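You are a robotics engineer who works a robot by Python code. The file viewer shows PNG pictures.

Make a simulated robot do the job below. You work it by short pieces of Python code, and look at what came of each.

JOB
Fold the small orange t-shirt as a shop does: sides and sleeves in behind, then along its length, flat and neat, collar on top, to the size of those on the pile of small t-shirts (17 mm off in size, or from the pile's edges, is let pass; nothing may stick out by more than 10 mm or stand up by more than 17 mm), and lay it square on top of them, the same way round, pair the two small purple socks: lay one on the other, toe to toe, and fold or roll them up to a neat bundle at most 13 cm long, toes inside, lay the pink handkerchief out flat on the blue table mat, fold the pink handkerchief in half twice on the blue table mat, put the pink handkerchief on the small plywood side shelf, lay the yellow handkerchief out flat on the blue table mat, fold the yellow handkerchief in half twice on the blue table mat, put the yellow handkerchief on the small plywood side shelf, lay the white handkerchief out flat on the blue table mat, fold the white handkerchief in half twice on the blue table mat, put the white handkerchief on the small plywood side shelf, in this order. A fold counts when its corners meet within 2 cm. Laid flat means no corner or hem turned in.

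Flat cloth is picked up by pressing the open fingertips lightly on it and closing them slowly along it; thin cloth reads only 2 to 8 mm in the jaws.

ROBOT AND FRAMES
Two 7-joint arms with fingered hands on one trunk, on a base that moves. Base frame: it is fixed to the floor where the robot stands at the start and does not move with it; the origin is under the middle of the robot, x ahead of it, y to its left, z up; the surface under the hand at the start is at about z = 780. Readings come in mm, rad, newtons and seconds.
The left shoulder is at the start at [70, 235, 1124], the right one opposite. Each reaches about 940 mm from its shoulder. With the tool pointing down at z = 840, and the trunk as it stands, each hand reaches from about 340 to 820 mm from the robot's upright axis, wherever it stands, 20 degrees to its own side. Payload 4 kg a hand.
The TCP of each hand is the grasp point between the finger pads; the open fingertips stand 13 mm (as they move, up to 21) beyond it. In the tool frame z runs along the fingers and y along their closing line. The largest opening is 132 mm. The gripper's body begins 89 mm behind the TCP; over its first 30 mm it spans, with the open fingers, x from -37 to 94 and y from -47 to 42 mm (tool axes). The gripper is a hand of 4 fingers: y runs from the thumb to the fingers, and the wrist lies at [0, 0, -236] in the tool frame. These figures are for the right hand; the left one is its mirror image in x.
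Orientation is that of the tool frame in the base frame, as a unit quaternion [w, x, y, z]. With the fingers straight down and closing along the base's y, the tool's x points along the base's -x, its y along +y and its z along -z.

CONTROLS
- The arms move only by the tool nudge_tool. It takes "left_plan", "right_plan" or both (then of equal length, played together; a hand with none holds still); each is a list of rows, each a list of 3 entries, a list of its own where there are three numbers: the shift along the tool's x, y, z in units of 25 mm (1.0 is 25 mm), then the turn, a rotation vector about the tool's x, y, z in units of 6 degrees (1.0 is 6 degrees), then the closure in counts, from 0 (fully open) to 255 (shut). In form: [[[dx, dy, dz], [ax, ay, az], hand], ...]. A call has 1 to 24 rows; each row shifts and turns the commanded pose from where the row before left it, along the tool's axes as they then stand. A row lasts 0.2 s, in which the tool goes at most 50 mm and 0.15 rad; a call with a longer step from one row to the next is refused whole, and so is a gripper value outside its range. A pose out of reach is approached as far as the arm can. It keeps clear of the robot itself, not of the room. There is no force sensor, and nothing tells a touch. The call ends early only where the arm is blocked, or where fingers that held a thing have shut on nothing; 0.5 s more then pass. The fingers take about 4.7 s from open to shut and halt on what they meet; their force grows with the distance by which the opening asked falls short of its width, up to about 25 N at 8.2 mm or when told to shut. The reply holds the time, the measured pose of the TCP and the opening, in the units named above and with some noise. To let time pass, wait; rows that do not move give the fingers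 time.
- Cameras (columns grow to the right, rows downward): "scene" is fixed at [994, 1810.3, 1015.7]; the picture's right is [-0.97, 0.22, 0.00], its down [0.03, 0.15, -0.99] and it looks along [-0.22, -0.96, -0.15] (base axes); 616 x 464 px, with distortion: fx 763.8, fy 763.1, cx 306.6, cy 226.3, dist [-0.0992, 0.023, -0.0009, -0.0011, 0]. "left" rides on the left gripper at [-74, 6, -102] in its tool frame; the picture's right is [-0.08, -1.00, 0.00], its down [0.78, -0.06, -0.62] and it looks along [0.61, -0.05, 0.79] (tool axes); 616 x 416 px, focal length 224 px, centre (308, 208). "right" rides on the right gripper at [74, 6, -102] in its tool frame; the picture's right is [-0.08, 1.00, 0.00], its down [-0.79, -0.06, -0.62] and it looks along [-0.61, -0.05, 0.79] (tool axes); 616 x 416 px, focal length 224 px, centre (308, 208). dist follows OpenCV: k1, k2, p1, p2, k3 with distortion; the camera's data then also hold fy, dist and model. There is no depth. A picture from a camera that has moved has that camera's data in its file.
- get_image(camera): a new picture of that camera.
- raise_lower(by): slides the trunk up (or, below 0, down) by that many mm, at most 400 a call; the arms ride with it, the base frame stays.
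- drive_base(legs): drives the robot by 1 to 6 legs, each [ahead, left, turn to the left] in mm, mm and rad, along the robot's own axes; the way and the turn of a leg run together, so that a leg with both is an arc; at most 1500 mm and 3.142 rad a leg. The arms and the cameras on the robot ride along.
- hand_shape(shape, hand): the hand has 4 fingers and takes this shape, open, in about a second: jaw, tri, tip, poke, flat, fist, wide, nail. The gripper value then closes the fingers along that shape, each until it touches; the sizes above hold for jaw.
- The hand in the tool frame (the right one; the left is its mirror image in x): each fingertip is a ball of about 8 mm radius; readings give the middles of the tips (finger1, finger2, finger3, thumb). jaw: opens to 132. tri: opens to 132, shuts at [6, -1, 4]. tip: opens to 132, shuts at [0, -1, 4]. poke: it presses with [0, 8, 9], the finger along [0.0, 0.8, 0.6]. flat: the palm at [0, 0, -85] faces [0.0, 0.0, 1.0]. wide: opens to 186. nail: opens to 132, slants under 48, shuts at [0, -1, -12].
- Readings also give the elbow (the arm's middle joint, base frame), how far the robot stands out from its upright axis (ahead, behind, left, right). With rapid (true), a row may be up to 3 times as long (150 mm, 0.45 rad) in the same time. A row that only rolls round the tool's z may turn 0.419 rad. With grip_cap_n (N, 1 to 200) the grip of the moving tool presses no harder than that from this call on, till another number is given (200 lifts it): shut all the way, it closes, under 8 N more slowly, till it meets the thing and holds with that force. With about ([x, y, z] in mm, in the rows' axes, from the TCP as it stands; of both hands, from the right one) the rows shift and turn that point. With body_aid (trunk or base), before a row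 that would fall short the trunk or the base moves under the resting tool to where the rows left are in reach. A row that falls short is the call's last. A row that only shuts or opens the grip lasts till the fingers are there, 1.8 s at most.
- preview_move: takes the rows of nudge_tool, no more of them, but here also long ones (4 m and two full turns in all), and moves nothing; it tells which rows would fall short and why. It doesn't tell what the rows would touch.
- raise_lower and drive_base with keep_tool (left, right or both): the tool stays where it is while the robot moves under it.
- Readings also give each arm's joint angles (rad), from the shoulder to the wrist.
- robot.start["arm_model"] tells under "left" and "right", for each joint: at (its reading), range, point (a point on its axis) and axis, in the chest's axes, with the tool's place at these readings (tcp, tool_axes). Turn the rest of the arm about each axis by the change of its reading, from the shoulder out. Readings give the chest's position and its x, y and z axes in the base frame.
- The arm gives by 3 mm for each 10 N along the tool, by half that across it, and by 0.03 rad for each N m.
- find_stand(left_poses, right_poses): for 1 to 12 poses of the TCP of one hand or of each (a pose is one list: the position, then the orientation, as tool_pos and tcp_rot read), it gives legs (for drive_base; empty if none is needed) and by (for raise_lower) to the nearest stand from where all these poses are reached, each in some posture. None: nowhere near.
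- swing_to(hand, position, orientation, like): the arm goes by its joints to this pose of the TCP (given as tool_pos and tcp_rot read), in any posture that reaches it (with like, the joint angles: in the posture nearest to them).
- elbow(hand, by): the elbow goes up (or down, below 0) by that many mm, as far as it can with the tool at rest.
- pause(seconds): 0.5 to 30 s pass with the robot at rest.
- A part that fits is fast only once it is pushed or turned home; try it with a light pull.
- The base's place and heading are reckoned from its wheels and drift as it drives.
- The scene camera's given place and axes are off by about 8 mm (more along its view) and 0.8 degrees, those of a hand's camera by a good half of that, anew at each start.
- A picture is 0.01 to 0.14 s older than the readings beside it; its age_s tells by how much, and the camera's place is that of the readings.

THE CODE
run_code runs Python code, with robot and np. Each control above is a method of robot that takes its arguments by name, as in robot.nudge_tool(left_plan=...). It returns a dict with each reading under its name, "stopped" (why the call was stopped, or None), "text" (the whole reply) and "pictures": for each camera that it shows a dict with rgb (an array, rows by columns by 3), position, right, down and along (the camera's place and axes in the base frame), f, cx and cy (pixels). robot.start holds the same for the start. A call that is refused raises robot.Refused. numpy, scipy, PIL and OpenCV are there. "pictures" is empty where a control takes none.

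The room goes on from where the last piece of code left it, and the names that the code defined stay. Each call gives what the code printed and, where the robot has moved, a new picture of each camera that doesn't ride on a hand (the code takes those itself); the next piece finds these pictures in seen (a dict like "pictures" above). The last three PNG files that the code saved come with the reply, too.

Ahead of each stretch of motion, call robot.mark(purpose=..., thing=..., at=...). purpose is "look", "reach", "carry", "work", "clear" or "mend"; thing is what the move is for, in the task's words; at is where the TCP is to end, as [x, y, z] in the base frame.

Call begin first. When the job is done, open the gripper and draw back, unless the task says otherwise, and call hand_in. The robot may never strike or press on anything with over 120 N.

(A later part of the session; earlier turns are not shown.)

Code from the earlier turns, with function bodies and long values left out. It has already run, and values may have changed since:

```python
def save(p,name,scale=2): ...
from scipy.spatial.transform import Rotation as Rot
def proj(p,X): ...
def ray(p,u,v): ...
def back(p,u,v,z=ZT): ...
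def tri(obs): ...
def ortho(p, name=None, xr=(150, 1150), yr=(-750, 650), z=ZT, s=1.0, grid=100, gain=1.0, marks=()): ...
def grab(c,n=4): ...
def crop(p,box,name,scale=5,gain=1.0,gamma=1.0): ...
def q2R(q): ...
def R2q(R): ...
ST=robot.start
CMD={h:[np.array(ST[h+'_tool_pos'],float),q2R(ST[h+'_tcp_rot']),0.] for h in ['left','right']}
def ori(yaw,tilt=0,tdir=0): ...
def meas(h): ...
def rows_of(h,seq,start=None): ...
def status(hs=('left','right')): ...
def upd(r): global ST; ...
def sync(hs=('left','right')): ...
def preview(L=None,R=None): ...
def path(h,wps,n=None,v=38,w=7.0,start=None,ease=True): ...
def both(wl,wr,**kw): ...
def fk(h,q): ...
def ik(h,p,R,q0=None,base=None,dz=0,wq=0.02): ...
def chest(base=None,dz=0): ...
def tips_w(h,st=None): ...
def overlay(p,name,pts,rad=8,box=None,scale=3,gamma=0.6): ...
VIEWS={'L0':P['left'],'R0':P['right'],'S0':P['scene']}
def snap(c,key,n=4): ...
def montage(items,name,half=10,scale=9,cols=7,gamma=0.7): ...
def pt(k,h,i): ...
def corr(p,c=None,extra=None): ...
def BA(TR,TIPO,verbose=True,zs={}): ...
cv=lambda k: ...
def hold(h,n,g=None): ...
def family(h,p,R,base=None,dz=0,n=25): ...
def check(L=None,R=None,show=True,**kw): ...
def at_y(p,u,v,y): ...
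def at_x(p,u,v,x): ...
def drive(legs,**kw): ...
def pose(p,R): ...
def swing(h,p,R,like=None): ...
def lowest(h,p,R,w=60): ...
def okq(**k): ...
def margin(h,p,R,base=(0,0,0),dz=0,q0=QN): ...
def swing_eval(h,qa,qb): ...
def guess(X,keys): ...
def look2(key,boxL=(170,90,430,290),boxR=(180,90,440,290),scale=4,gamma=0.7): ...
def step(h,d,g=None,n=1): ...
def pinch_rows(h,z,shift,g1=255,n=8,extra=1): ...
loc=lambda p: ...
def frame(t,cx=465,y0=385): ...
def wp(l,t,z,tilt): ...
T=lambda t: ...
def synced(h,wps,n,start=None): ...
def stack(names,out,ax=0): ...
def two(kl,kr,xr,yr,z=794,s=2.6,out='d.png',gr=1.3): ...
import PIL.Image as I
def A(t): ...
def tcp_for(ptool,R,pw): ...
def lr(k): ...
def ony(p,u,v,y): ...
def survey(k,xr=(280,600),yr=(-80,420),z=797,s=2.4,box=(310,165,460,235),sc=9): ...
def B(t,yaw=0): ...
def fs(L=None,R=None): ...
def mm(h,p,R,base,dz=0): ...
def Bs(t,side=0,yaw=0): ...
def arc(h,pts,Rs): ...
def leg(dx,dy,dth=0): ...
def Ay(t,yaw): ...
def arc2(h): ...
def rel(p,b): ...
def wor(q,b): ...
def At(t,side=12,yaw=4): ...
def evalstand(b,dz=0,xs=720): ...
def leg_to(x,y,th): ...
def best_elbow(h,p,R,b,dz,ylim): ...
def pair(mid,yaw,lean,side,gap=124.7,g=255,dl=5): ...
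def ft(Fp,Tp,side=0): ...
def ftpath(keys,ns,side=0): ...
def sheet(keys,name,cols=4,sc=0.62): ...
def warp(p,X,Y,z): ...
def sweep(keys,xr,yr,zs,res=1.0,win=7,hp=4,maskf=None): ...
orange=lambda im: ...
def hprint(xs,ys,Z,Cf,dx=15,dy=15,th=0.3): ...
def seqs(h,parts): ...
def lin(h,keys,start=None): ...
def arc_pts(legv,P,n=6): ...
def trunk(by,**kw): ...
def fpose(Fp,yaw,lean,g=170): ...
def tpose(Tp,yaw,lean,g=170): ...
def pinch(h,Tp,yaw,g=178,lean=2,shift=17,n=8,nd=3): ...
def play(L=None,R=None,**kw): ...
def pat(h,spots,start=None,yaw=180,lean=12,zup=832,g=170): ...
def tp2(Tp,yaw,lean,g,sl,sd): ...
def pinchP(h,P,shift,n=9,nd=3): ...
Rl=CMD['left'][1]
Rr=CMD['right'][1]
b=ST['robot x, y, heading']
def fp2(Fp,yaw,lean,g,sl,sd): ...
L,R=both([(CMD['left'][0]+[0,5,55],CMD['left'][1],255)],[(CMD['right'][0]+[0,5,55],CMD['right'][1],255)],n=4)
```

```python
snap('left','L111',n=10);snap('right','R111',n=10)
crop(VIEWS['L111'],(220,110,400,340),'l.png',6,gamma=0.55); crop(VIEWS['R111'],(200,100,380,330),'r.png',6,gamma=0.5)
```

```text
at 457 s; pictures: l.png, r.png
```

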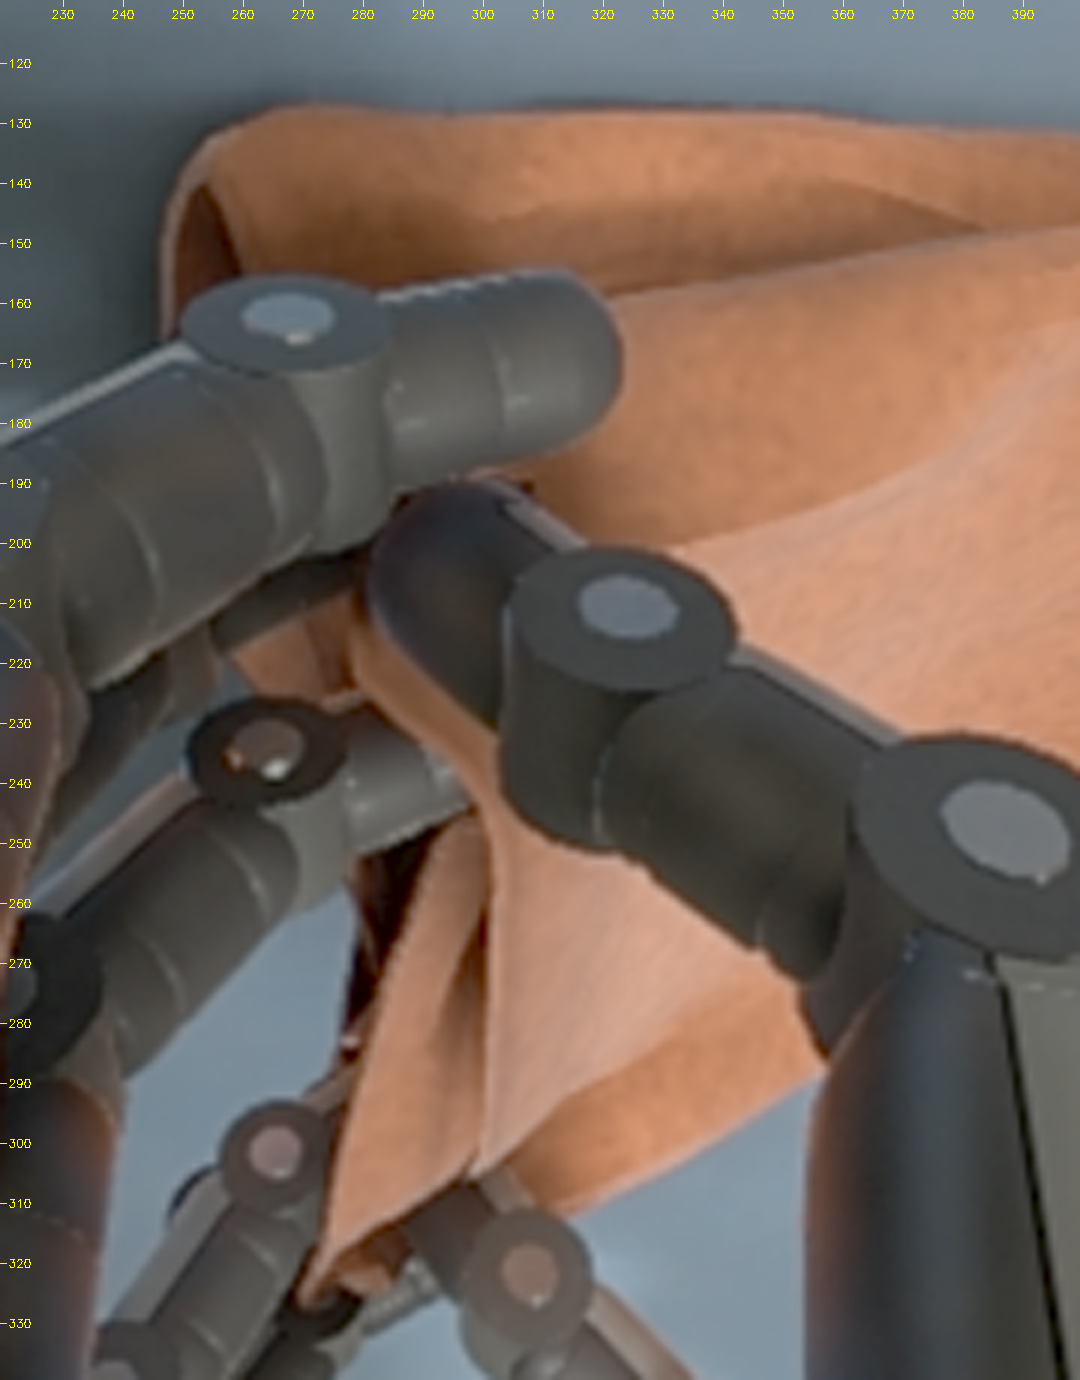

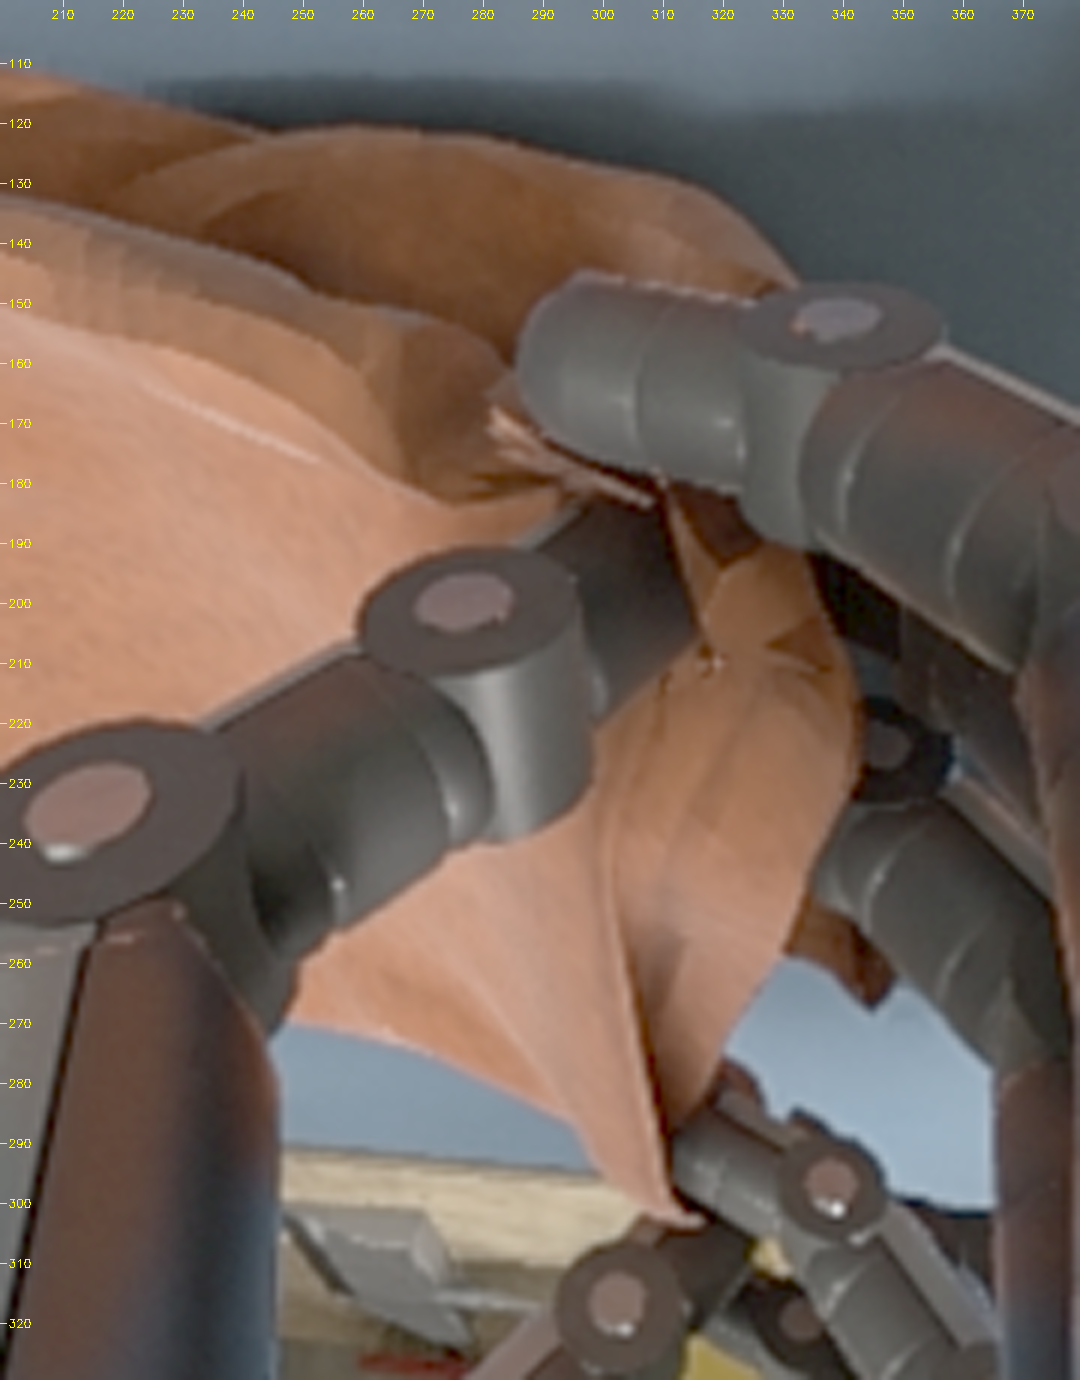

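```python
import inspect
status()
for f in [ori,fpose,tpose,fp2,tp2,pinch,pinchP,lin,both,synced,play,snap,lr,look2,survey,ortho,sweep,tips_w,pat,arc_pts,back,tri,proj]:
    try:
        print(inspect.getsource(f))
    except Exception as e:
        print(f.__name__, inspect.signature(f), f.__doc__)
```

```text
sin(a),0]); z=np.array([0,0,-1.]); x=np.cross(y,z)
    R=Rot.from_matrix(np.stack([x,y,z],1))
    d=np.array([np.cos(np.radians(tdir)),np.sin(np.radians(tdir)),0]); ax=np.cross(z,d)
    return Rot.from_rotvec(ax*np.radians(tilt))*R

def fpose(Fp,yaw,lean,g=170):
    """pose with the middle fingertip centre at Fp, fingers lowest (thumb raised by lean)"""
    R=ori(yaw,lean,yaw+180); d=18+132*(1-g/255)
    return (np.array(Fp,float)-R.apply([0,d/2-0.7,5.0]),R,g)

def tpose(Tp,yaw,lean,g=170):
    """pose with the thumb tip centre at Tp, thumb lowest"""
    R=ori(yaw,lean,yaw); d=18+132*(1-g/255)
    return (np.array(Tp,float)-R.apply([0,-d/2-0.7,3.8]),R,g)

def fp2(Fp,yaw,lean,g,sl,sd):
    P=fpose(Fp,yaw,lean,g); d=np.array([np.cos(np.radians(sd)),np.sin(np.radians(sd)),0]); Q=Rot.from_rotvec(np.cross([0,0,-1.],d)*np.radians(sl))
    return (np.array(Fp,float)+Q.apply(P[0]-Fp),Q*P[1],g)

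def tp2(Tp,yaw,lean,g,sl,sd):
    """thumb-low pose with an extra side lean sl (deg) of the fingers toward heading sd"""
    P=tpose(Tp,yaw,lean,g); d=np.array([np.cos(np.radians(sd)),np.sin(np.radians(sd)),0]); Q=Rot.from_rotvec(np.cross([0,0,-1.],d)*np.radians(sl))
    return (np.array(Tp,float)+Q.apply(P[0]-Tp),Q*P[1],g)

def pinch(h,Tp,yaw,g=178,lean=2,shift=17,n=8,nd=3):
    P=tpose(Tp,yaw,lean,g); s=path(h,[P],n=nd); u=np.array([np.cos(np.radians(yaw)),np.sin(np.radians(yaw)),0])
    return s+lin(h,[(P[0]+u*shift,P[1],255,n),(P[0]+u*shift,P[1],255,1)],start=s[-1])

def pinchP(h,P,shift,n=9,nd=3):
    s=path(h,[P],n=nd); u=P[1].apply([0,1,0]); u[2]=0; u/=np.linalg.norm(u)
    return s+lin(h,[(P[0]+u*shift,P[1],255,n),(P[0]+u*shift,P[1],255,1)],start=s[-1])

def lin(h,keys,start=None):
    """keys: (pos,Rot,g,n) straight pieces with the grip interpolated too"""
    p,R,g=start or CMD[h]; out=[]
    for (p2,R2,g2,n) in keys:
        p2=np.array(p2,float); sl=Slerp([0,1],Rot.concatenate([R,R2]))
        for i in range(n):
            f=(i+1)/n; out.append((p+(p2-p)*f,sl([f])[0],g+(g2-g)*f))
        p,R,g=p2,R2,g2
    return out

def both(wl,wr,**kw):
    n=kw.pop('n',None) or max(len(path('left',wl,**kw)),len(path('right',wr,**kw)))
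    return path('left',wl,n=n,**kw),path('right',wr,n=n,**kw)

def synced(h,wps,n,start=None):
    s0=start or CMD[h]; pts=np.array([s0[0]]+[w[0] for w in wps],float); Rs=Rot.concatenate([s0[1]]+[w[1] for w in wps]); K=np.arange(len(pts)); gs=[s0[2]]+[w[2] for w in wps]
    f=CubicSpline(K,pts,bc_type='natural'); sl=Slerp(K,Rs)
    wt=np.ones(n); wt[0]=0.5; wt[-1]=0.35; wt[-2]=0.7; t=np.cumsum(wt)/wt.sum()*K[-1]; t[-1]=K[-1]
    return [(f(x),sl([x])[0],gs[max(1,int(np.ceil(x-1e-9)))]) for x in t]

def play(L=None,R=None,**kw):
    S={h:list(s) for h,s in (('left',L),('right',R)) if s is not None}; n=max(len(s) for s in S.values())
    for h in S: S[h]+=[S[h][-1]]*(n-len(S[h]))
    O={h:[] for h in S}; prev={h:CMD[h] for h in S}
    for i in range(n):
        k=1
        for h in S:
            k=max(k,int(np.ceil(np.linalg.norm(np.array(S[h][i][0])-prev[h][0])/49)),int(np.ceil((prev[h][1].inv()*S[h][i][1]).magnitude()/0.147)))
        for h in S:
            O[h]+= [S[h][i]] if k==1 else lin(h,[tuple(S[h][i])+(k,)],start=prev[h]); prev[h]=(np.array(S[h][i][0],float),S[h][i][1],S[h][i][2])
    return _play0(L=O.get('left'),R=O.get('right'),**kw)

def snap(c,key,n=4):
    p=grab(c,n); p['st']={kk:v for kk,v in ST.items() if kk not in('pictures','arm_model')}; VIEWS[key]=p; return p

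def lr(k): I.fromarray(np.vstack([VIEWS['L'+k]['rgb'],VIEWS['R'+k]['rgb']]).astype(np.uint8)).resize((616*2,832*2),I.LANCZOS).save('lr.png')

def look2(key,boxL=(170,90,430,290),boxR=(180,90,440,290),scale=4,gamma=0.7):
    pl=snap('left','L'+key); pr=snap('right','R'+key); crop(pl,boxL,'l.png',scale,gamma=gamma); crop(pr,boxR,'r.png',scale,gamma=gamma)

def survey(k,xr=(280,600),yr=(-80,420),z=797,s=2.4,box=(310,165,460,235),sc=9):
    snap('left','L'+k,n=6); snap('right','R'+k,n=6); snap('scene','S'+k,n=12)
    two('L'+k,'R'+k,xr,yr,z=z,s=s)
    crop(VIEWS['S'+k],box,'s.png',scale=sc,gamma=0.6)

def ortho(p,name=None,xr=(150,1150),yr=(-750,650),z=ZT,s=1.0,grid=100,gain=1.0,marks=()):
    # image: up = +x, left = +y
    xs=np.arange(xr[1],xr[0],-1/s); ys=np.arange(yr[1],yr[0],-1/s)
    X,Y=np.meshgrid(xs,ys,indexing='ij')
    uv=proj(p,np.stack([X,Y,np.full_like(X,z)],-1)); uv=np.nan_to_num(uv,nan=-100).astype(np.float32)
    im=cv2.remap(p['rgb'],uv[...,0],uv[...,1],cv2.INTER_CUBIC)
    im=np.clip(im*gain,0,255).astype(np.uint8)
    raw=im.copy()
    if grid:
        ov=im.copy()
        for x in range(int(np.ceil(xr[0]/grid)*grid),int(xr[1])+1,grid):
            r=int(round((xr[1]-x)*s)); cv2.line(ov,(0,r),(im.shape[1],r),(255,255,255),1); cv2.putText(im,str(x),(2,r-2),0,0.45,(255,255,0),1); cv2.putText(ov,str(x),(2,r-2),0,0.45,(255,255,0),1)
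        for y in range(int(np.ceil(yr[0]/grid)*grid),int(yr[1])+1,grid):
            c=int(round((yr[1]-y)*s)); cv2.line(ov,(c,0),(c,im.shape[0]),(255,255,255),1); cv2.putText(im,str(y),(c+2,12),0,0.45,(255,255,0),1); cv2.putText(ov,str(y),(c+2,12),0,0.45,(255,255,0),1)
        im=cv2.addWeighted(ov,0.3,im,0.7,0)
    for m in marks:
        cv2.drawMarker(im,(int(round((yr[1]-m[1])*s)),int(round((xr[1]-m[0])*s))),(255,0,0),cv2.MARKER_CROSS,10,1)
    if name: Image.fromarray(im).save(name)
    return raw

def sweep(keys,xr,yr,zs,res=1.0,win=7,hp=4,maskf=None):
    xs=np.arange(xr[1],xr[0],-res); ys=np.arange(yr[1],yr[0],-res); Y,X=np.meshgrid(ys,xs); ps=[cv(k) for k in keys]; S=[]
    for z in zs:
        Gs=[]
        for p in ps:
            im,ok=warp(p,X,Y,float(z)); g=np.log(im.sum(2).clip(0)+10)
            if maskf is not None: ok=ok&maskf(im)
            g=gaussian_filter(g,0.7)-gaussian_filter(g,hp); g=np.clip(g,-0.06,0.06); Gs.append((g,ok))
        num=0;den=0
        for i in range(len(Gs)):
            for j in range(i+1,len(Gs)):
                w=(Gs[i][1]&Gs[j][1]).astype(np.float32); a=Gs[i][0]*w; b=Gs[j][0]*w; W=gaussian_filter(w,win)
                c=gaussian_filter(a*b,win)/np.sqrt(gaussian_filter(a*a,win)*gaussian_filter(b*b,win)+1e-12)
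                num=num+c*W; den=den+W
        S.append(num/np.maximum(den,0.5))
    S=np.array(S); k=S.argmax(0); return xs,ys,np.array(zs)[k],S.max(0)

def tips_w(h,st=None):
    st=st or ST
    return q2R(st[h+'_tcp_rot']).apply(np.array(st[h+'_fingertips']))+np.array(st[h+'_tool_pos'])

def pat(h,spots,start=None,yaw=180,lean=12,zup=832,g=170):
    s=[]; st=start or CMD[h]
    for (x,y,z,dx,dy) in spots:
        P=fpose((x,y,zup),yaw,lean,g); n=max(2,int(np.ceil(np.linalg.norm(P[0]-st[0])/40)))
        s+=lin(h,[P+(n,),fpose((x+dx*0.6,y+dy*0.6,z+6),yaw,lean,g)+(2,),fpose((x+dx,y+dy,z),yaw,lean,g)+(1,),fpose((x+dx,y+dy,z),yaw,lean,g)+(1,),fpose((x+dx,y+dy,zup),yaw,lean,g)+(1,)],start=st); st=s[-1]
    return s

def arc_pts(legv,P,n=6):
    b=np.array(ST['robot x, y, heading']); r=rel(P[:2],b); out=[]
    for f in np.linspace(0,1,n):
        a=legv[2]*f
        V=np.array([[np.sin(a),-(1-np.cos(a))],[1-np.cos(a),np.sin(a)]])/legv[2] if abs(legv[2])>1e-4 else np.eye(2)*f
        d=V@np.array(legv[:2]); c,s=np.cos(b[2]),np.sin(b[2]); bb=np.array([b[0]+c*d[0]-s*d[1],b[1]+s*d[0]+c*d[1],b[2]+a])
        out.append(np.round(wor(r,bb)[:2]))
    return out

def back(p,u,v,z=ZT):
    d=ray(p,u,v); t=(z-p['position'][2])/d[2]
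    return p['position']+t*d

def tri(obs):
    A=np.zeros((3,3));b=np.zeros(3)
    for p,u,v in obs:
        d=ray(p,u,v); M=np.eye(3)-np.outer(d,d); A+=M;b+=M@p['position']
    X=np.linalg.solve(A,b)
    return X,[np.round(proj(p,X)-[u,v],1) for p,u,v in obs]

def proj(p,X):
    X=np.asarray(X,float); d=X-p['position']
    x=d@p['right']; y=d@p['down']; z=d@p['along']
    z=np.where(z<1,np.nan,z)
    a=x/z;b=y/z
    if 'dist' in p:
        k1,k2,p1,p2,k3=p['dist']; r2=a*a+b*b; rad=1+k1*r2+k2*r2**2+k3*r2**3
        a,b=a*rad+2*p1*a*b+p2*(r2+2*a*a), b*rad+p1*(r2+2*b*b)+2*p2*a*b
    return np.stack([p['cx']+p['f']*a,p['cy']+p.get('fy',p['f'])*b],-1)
at 457 s; pictures: none, as the robot has not moved
```

```python
status()
snap('left','L112',n=6); snap('right','R112',n=6); snap('scene','S112',n=12)
lr('112')
crop(VIEWS['S112'],(310,150,460,235),'s.png',scale=9,gamma=0.6)
for h in ('left','right'): print(h,np.round(tips_w(h),1))
print([k for k in ST.keys()])
```

```text
left pos [401.7  37.7 856.9] err [ 0.3 -0.5 -0. ] rot err deg [-0.  -0.1  0.1] w 0.0 g 255 
   q [1.721, -0.234, -1.979, 1.59, -1.265, 0.047, 1.398] elbow [277.0, 230.9, 1285.0] 
   tips [[-23.1, -3.9, 0.2], [-0.2, 15.3, 6.9], [22.9, -0.3, 1.8], [-1.2, -0.6, -1.0]]
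right pos [530.7  40.6 857.4] err [0.1 0.3 0.4] rot err deg [-0.1 -0.1 -0.3] w 1.0 g 255 
   q [1.726, 0.588, -2.053, 1.721, -1.007, 0.098, -1.585] elbow [478.7, -262.1, 1281.0] 
   tips [[22.6, -1.5, -0.7], [0.4, 15.9, 7.0], [-23.3, 5.1, 4.9], [0.1, -2.6, -0.7]]
t 457.4 base [-29.0, -56.9, 0.434] chest [-17.8, -56.9, 1249.6] stopped None
left [[378.5  41.1 856.1]
 [402.3  23.7 847.7]
 [424.6  38.7 856.4]
 [400.4  38.1 857.9]]
right [[553.3  42.3 857.6]
 [531.   26.  848. ]
 [507.3  36.  852.5]
 [530.8  43.1 858.5]]
['stopped', 'text', 'time_s', 'left_tool_pos', 'left_tcp_rot', 'left_width', 'left_shape', 'left_fingertips', 'left_joint angles', 'left_elbow', 'right_tool_pos', 'right_tcp_rot', 'right_width', 'right_shape', 'right_fingertips', 'right_joint angles', 'right_elbow', "left joints allow a turn about the tool's z of", "right joints allow a turn about the tool's z of", 'trunk travel left (down, up)', 'robot x, y, heading', 'stands out', 'chest position', 'chest axes', 'pictures']
at 457 s; pictures: lr.png, s.png
```

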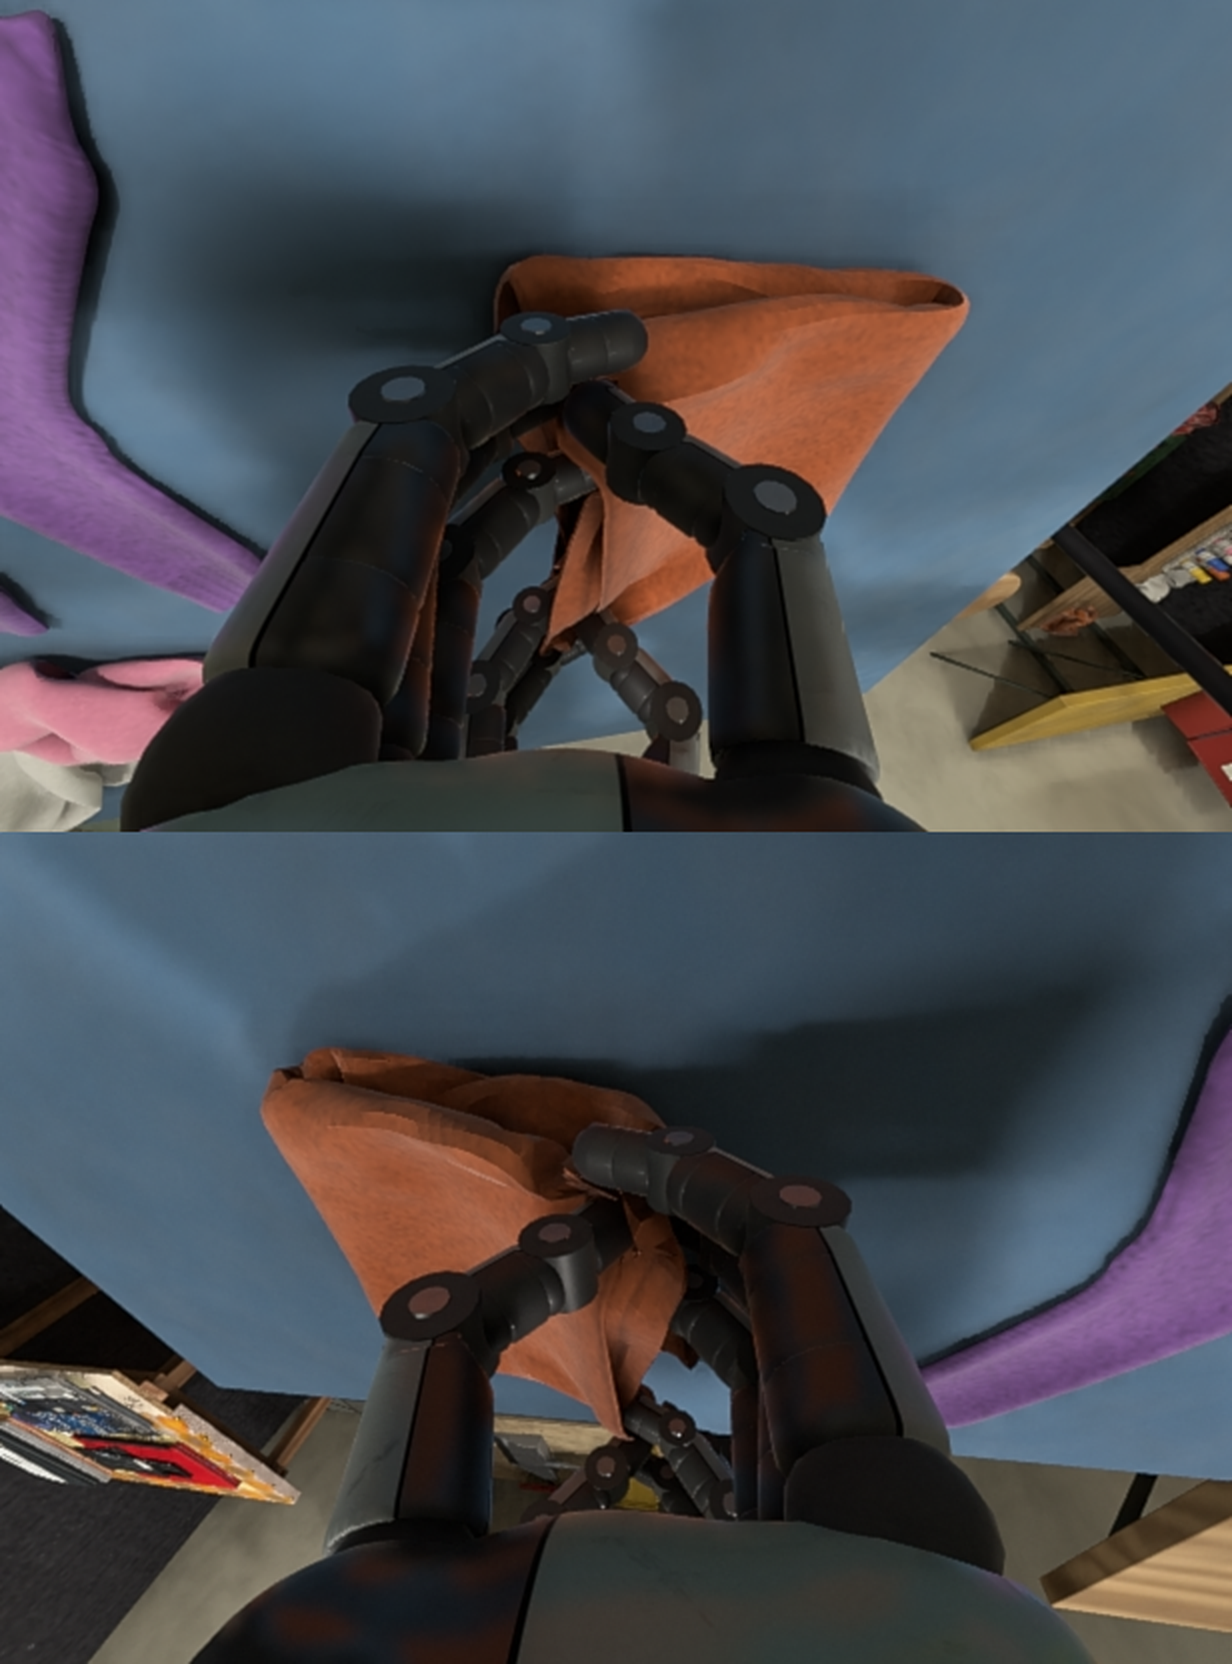

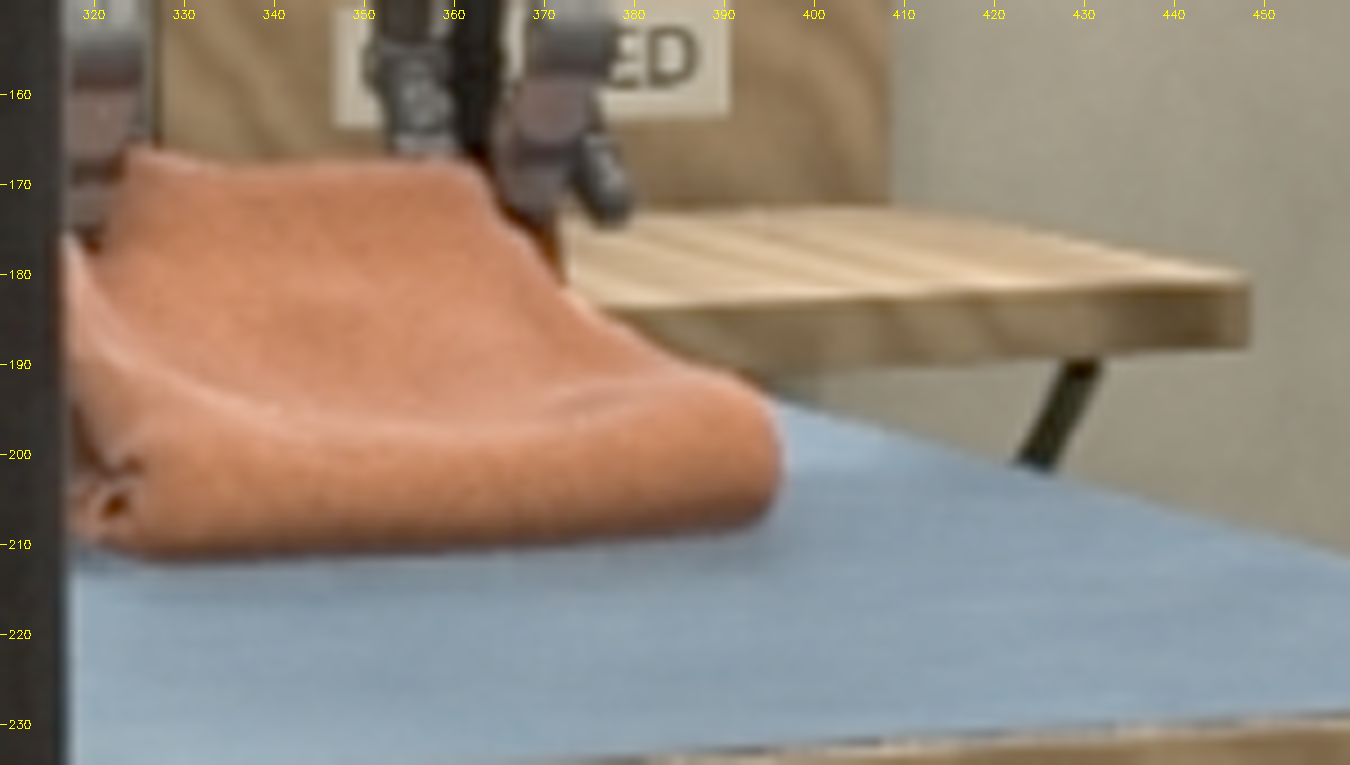

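```python
ks=list(VIEWS.keys())[-22:]
for k in ks:
    st=VIEWS[k].get('st',{})
    print(k, st.get('time_s'), np.round(st.get('left_tool_pos',[0]),0), st.get('left_width'), np.round(st.get('right_tool_pos',[0]),0), st.get('right_width'))
    if k[0]=='L':
        print('    L tips',np.round(tips_w('left',st),0).tolist()); print('    R tips',np.round(tips_w('right',st),0).tolist())
ims=[]
for k in ['108','109','110']:
    if 'L'+k in VIEWS: ims.append(np.hstack([VIEWS['L'+k]['rgb'][60:330,130:520],VIEWS['R'+k]['rgb'][60:330,100:490]]))
a=np.vstack(ims).astype(np.float32); a=255*(a/255)**0.75
I.fromarray(a.astype(np.uint8)).resize((780*2,270*len(ims)*2),I.LANCZOS).save('h.png')
```

```text
S105 424.8 [470. 350. 900.] 53.5 [480.  90. 900.] 53.2
L106 431.5 [449. 365. 900.] 47.9 [520. 130. 899.] 49.3
    L tips [[432.0, 402.0, 894.0], [422.0, 381.0, 894.0], [409.0, 363.0, 896.0], [480.0, 349.0, 896.0]]
    R tips [[480.0, 126.0, 893.0], [492.0, 147.0, 893.0], [503.0, 166.0, 893.0], [550.0, 113.0, 897.0]]
R106 431.5 [449. 365. 900.] 47.9 [520. 130. 899.] 49.3
S106 431.5 [449. 365. 900.] 47.9 [520. 130. 899.] 49.3
L107 438.8 [392. 392. 840.] 46.5 [520. 388. 841.] 46.2
    L tips [[371.0, 358.0, 834.0], [395.0, 361.0, 836.0], [417.0, 361.0, 840.0], [391.0, 425.0, 834.0]]
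    R tips [[544.0, 357.0, 837.0], [521.0, 356.0, 838.0], [498.0, 354.0, 838.0], [518.0, 421.0, 834.0]]
R107 438.8 [392. 392. 840.] 46.5 [520. 388. 841.] 46.2
S107 438.8 [392. 392. 840.] 46.5 [520. 388. 841.] 46.2
L108 443.1 [393. 366. 830.] 3.8 [520. 363. 832.] 2.8
    L tips [[369.0, 368.0, 830.0], [393.0, 351.0, 825.0], [416.0, 364.0, 831.0], [392.0, 368.0, 831.0]]
    R tips [[544.0, 366.0, 830.0], [520.0, 347.0, 827.0], [498.0, 360.0, 831.0], [520.0, 365.0, 833.0]]
R108 443.1 [393. 366. 830.] 3.8 [520. 363. 832.] 2.8
S108 443.1 [393. 366. 830.] 3.8 [520. 363. 832.] 2.8
L109 448.6 [411.  65. 826.] 0.0 [538.  68. 826.] 0.0
    L tips [[388.0, 71.0, 825.0], [412.0, 50.0, 819.0], [434.0, 66.0, 825.0], [411.0, 66.0, 826.0]]
    R tips [[561.0, 73.0, 826.0], [538.0, 51.0, 819.0], [515.0, 68.0, 825.0], [538.0, 68.0, 826.0]]
R109 448.6 [411.  65. 826.] 0.0 [538.  68. 826.] 0.0
S109 448.6 [411.  65. 826.] 0.0 [538.  68. 826.] 0.0
L110 452.3 [411.  21. 883.] 45.5 [539.  24. 884.] 45.8
    L tips [[388.0, -10.0, 874.0], [412.0, -10.0, 877.0], [435.0, -9.0, 879.0], [410.0, 53.0, 879.0]]
    R tips [[561.0, -6.0, 877.0], [540.0, -7.0, 877.0], [516.0, -8.0, 879.0], [537.0, 57.0, 881.0]]
R110 452.3 [411.  21. 883.] 45.5 [539.  24. 884.] 45.8
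S110 452.3 [411.  21. 883.] 45.5 [539.  24. 884.] 45.8
L111 457.4 [402.  38. 857.] 0.0 [531.  41. 857.] 1.0
    L tips [[379.0, 41.0, 856.0], [402.0, 24.0, 848.0], [425.0, 39.0, 856.0], [400.0, 38.0, 858.0]]
    R tips [[553.0, 42.0, 858.0], [531.0, 26.0, 848.0], [507.0, 36.0, 853.0], [531.0, 43.0, 858.0]]
R111 457.4 [402.  38. 857.] 0.0 [531.  41. 857.] 1.0
S111 457.4 [402.  38. 857.] 0.0 [531.  41. 857.] 1.0
L112 457.4 [402.  38. 857.] 0.0 [531.  41. 857.] 1.0
    L tips [[379.0, 41.0, 856.0], [402.0, 24.0, 848.0], [425.0, 39.0, 856.0], [400.0, 38.0, 858.0]]
    R tips [[553.0, 42.0, 858.0], [531.0, 26.0, 848.0], [507.0, 36.0, 853.0], [531.0, 43.0, 858.0]]
R112 457.4 [402.  38. 857.] 0.0 [531.  41. 857.] 1.0
S112 457.4 [402.  38. 857.] 0.0 [531.  41. 857.] 1.0
at 457 s; pictures: h.png
```

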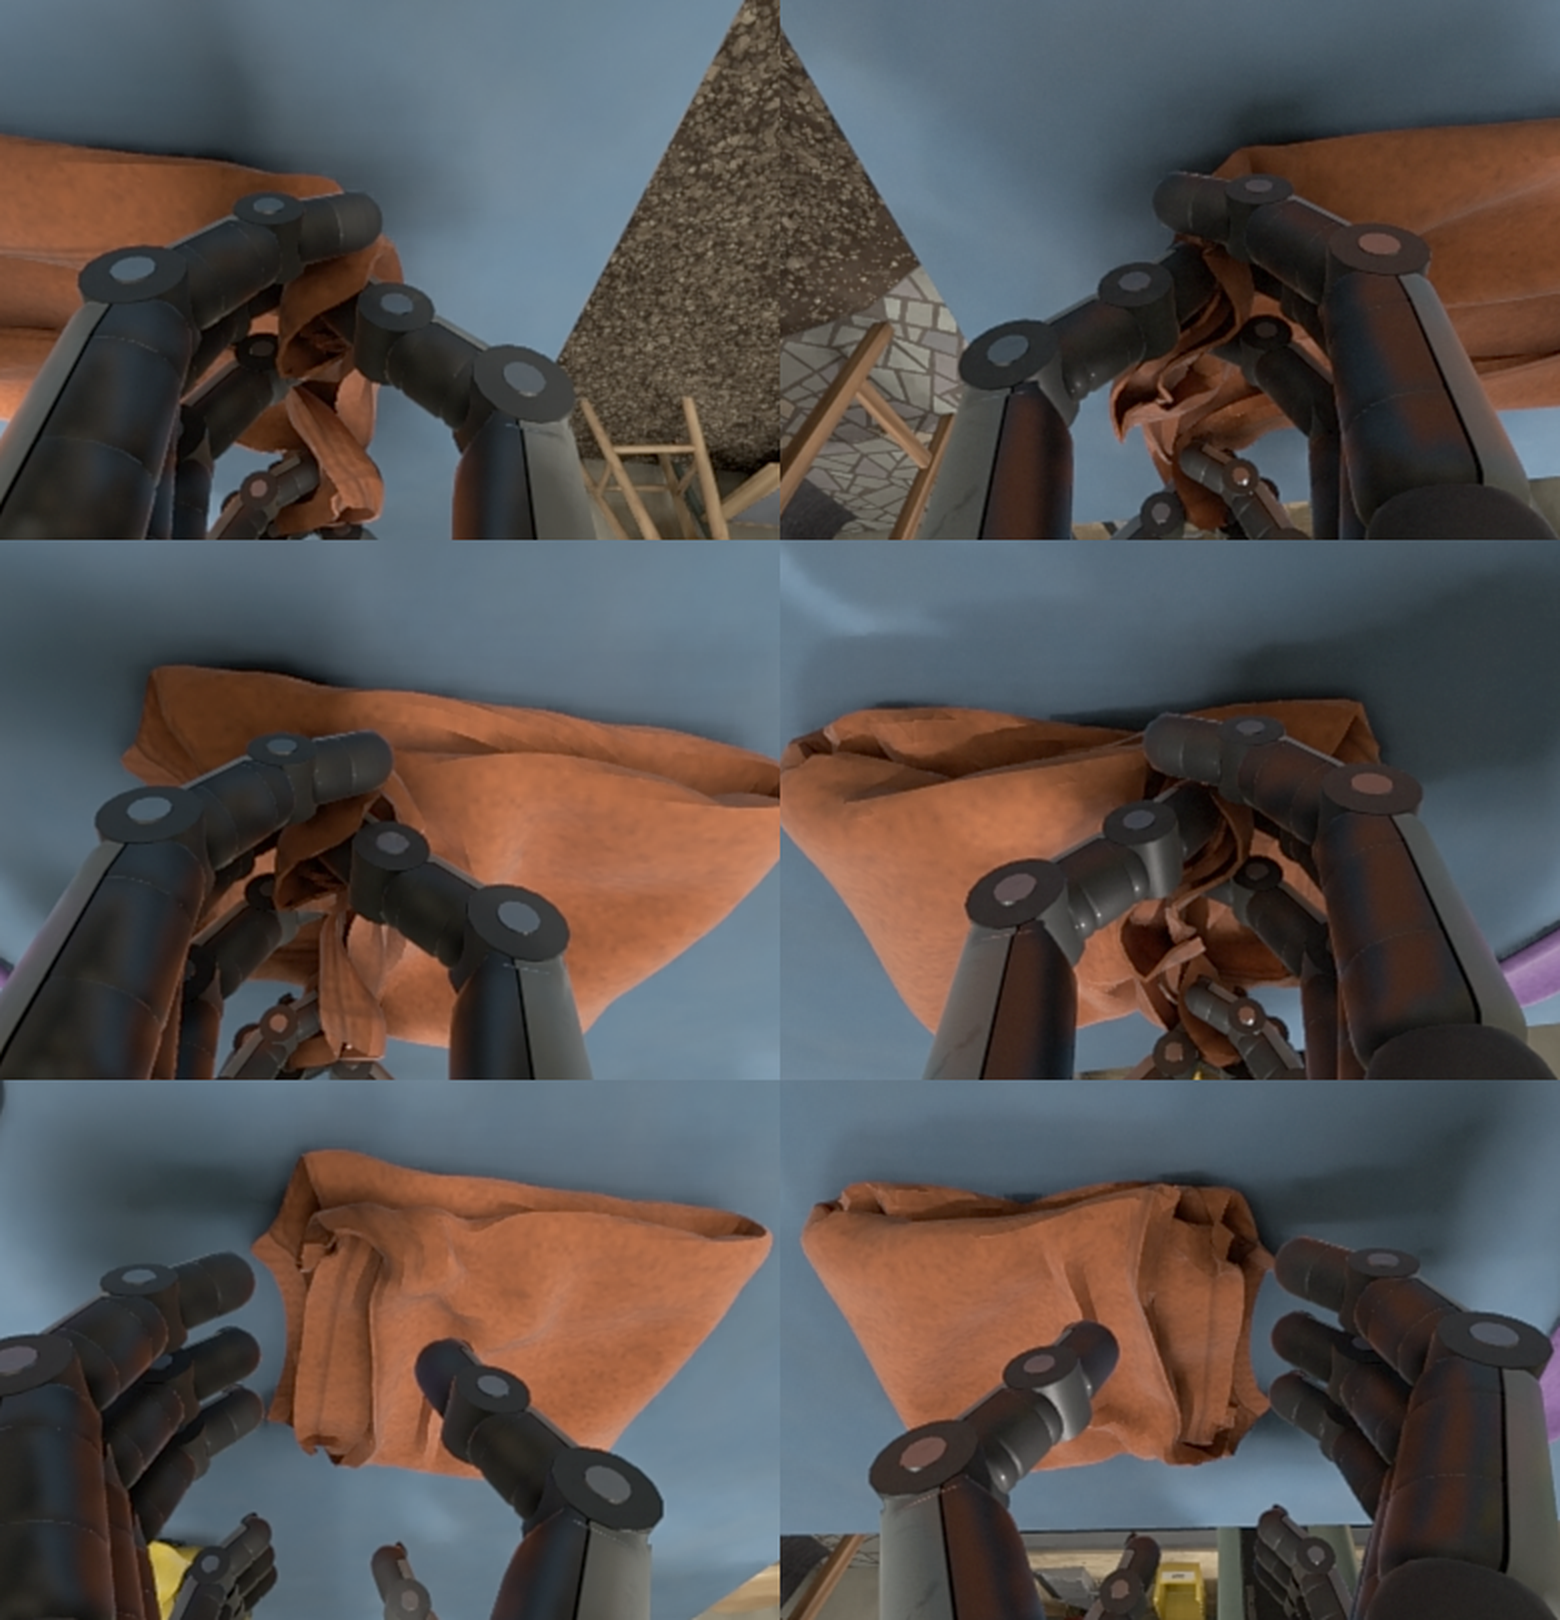

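```python
pl=cv('L112'); pr=cv('R112')
crop(VIEWS['L112'],(220,110,400,340),'l.png',scale=6,gamma=0.6)
crop(VIEWS['R112'],(220,90,400,330),'r.png',scale=6,gamma=0.6)
for (u,v) in [(262,129),(248,150),(248,158),(350,129),(470,137),(484,150)]:
    print('L',u,v,np.round(back(pl,u,v,792)),np.round(back(pl,u,v,805)))
for (u,v) in [(150,110),(132,135),(240,122),(290,124),(320,132),(332,148),(346,265)]:
    print('R',u,v,np.round(back(pr,u,v,792)),np.round(back(pr,u,v,805)))
print(pl['position'],pr['position'])
```

```text
L 262 129 [383.  17. 792.] [378.  18. 805.]
L 248 150 [400.   6. 792.] [393.   8. 805.]
L 248 158 [406.   6. 792.] [399.   7. 805.]
L 350 129 [380.  84. 792.] [375.  79. 805.]
L 470 137 [383. 193. 792.] [378. 179. 805.]
L 484 150 [394. 216. 792.] [388. 200. 805.]
R 150 110 [559. 179. 792.] [563. 167. 805.]
R 132 135 [538. 210. 792.] [543. 195. 805.]
R 240 122 [549. 104. 792.] [554.  98. 805.]
R 290 124 [548.  64. 792.] [553.  60. 805.]
R 320 132 [542.  41. 792.] [547.  39. 805.]
R 332 148 [529.  31. 792.] [535.  30. 805.]
R 346 265 [376.  12. 792.] [394.  13. 805.]
[317.4  20.2 954.2] [608.5  20.5 960.5]
at 457 s; pictures: l.png, r.png
```

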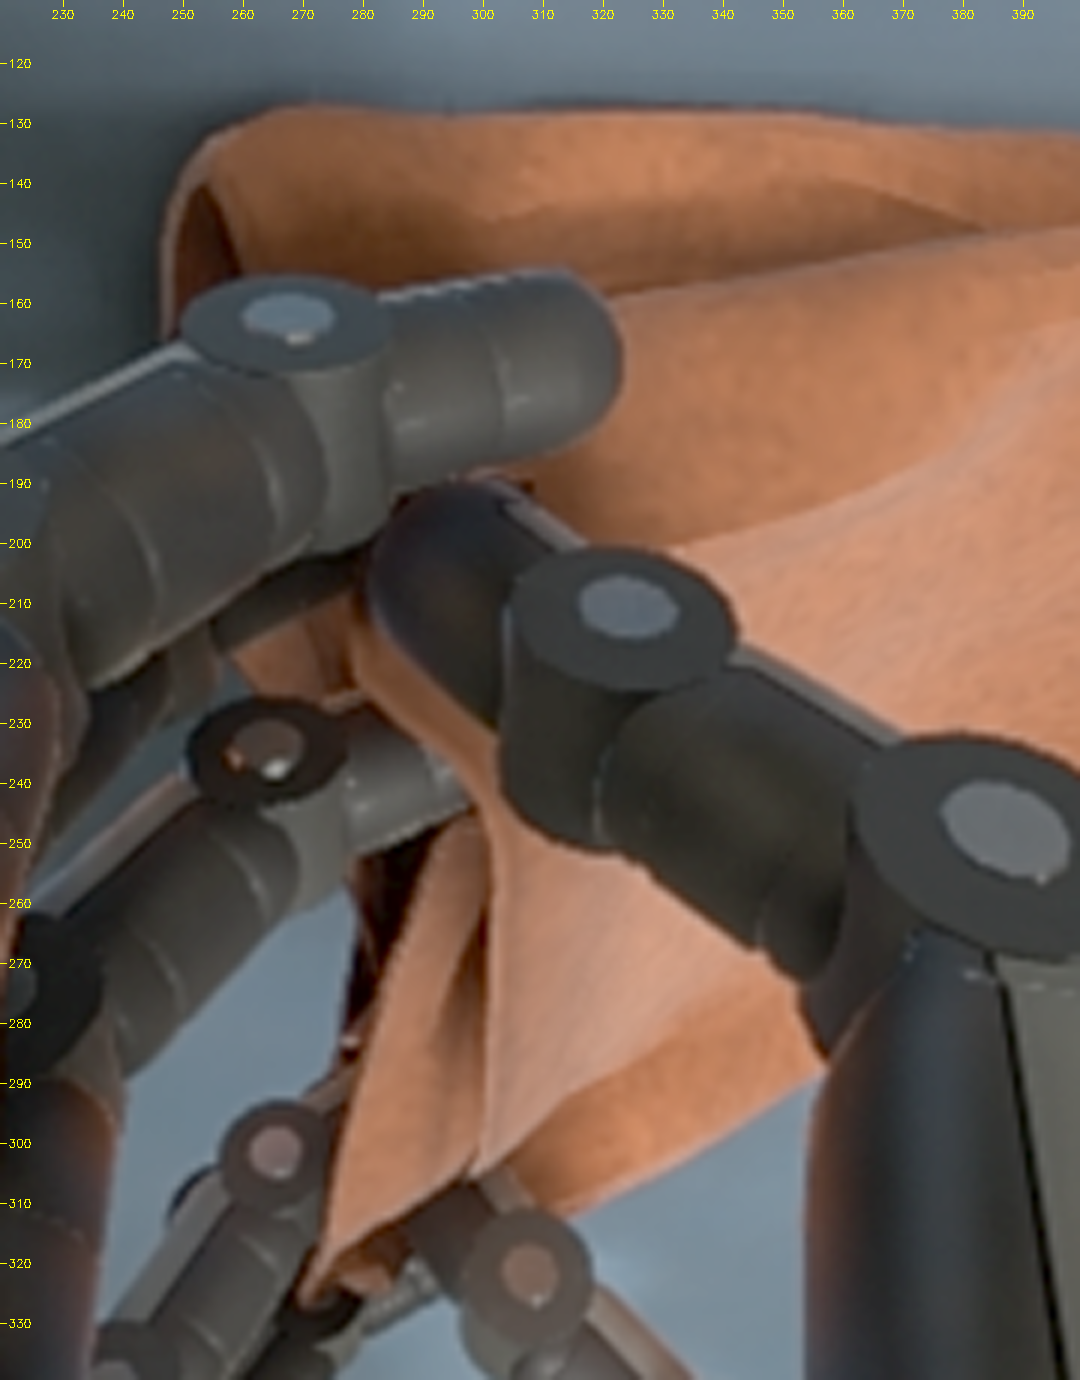

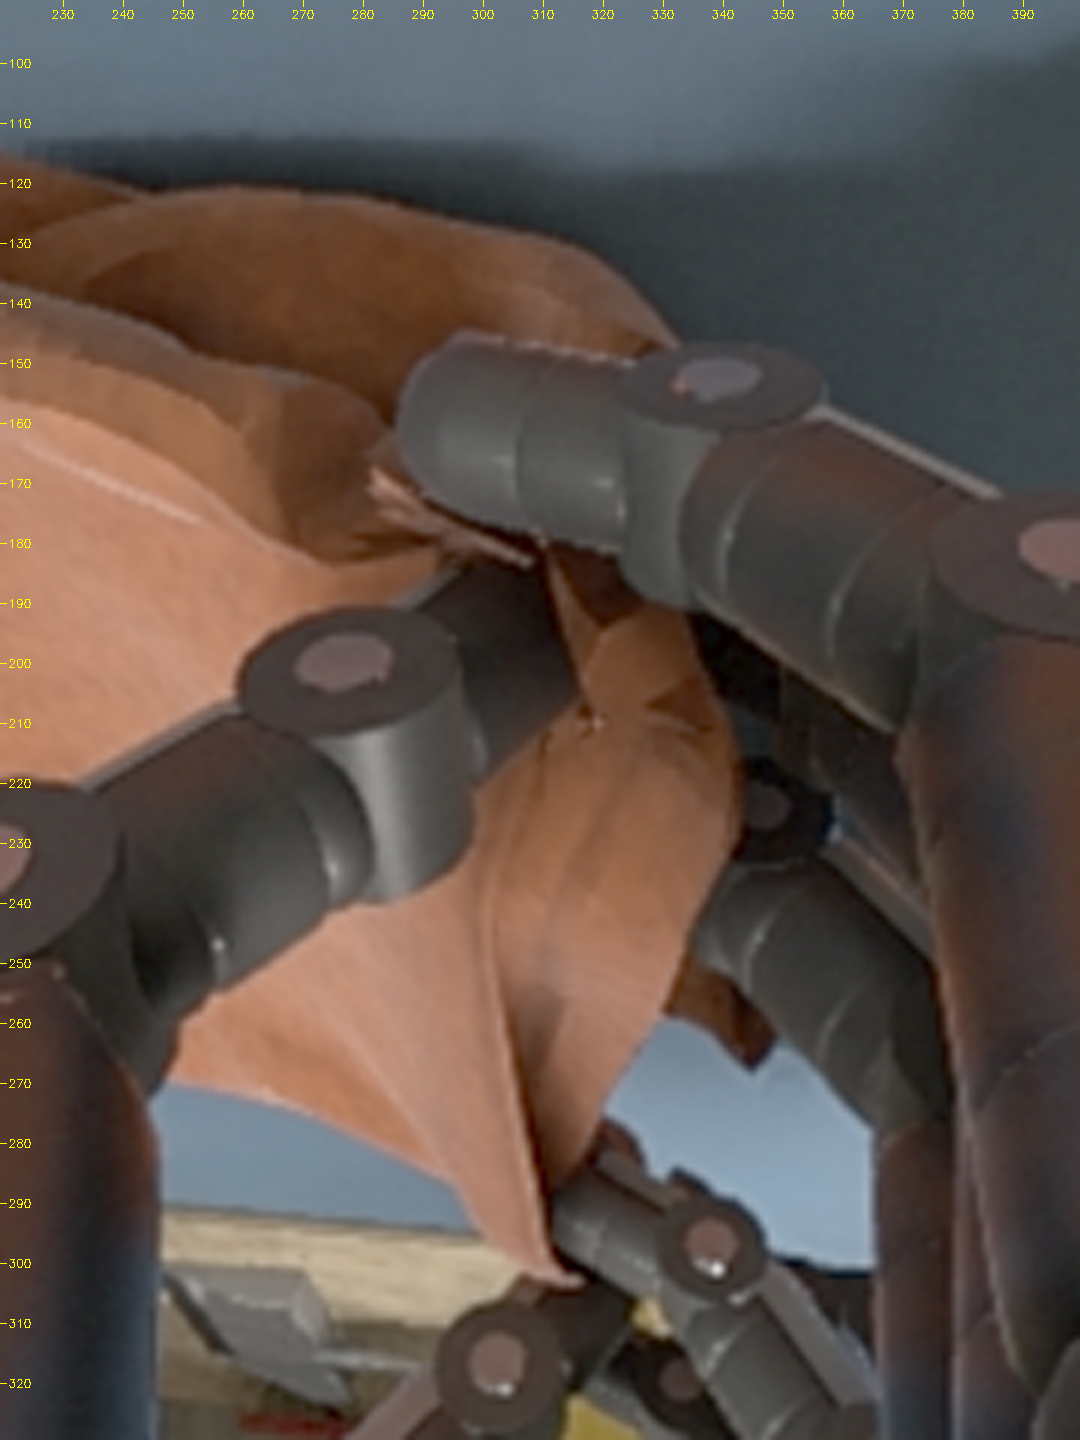

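```python
for h in ('left','right'): print(h,CMD[h][0],np.round(CMD[h][1].apply([0,0,1]),3),np.round(CMD[h][1].apply([0,1,0]),3))
Rr=Rot.from_rotvec(np.cross([0,0,-1.],[-1,0,0])*np.radians(5))*CMD['right'][1]
print(np.round(Rr.apply([0,0,1]),3))
P1=fp2((407,44,818),271,6,255,1,0)
P2=fp2((408,-27,822),271,3,120,1,0)
sL=lin('left',[P1+(3,),(P1[0],P1[1],200,1)])
sL+=lin('left',[P2+(7,)],start=sL[-1])
sL=[(p,R,(120 if i>=3 else g)) for i,(p,R,g) in enumerate(sL)]
sR=lin('right',[((532,41,834),Rr,255,3)])
print(check(L=sL,R=sR+[sR[-1]]*(len(sL)-3)))
Pd=fp2((408,-27,789.5),271,6.5,120,1,0); Pe=fp2((408,45,789.5),271,13,255,1,0)
t=sL+lin('left',[Pd+(3,),Pe+(8,)],start=sL[-1]); print(check(L=t,R=sR+[sR[-1]]*(len(t)-3)))
```

```text
left [401.4  38.2 856.9] [ 0.   0.2 -1. ] [ 0.  -1.  -0.2]
right [530.6  40.3 857. ] [-0.   0.2 -1. ] [ 0.  -1.  -0.2]
[-0.1  0.2 -1. ]
every row is in reach
True
every row is in reach
True
at 457 s; pictures: scene
```

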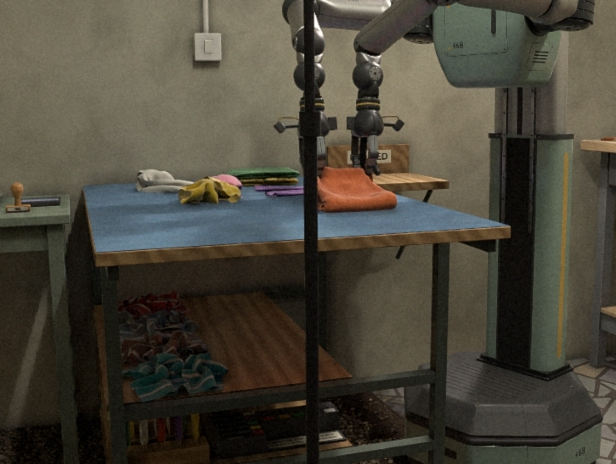

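```python
robot.mark(purpose='mend',thing='small orange t-shirt',at=[float(v) for v in P2[0]])
play(L=sL,R=sR)
look2('113',boxL=(190,90,420,330),boxR=(200,90,430,330))
pl=cv('L113'); ortho(pl,'d.png',xr=(340,600),yr=(-60,230),z=800,s=3.5,grid=50,gain=1.3)
print(np.round(tips_w('left'),1))
```

```text
left pos [407.3  15.4 829.3] err [ 0.2 -0.5  0.1] rot err deg [ 0.1 -0.2  0.1] w 69.3 g 120 
   q [1.642, -0.229, -2.0, 1.511, -1.171, 0.052, 1.325] elbow [278.0, 234.0, 1261.9] 
   tips [[-22.8, 43.5, 5.1], [0.1, 41.1, 5.5], [23.2, 42.7, 4.2], [0.7, -43.1, 4.1]]
right pos [532.2  41.  834.5] err [0.2 0.  0.5] rot err deg [ 0.1  0.1 -0.1] w 0.3 g 255.0 
   q [1.663, 0.564, -2.061, 1.602, -0.979, 0.194, -1.656] elbow [480.9, -253.0, 1265.1] 
   tips [[22.4, -3.0, 0.1], [0.4, 15.9, 7.0], [-22.9, 0.9, 1.8], [0.1, -2.6, -0.7]]
t 460.8 base [-29.0, -56.9, 0.434] chest [-17.5, -57.0, 1253.6] stopped None
[[385.5 -28.2 821.4]
 [408.4 -25.3 821.6]
 [431.4 -26.6 823.3]
 [407.2  58.7 827.5]]
at 461 s; pictures: scene, l.png, r.png, d.png
```

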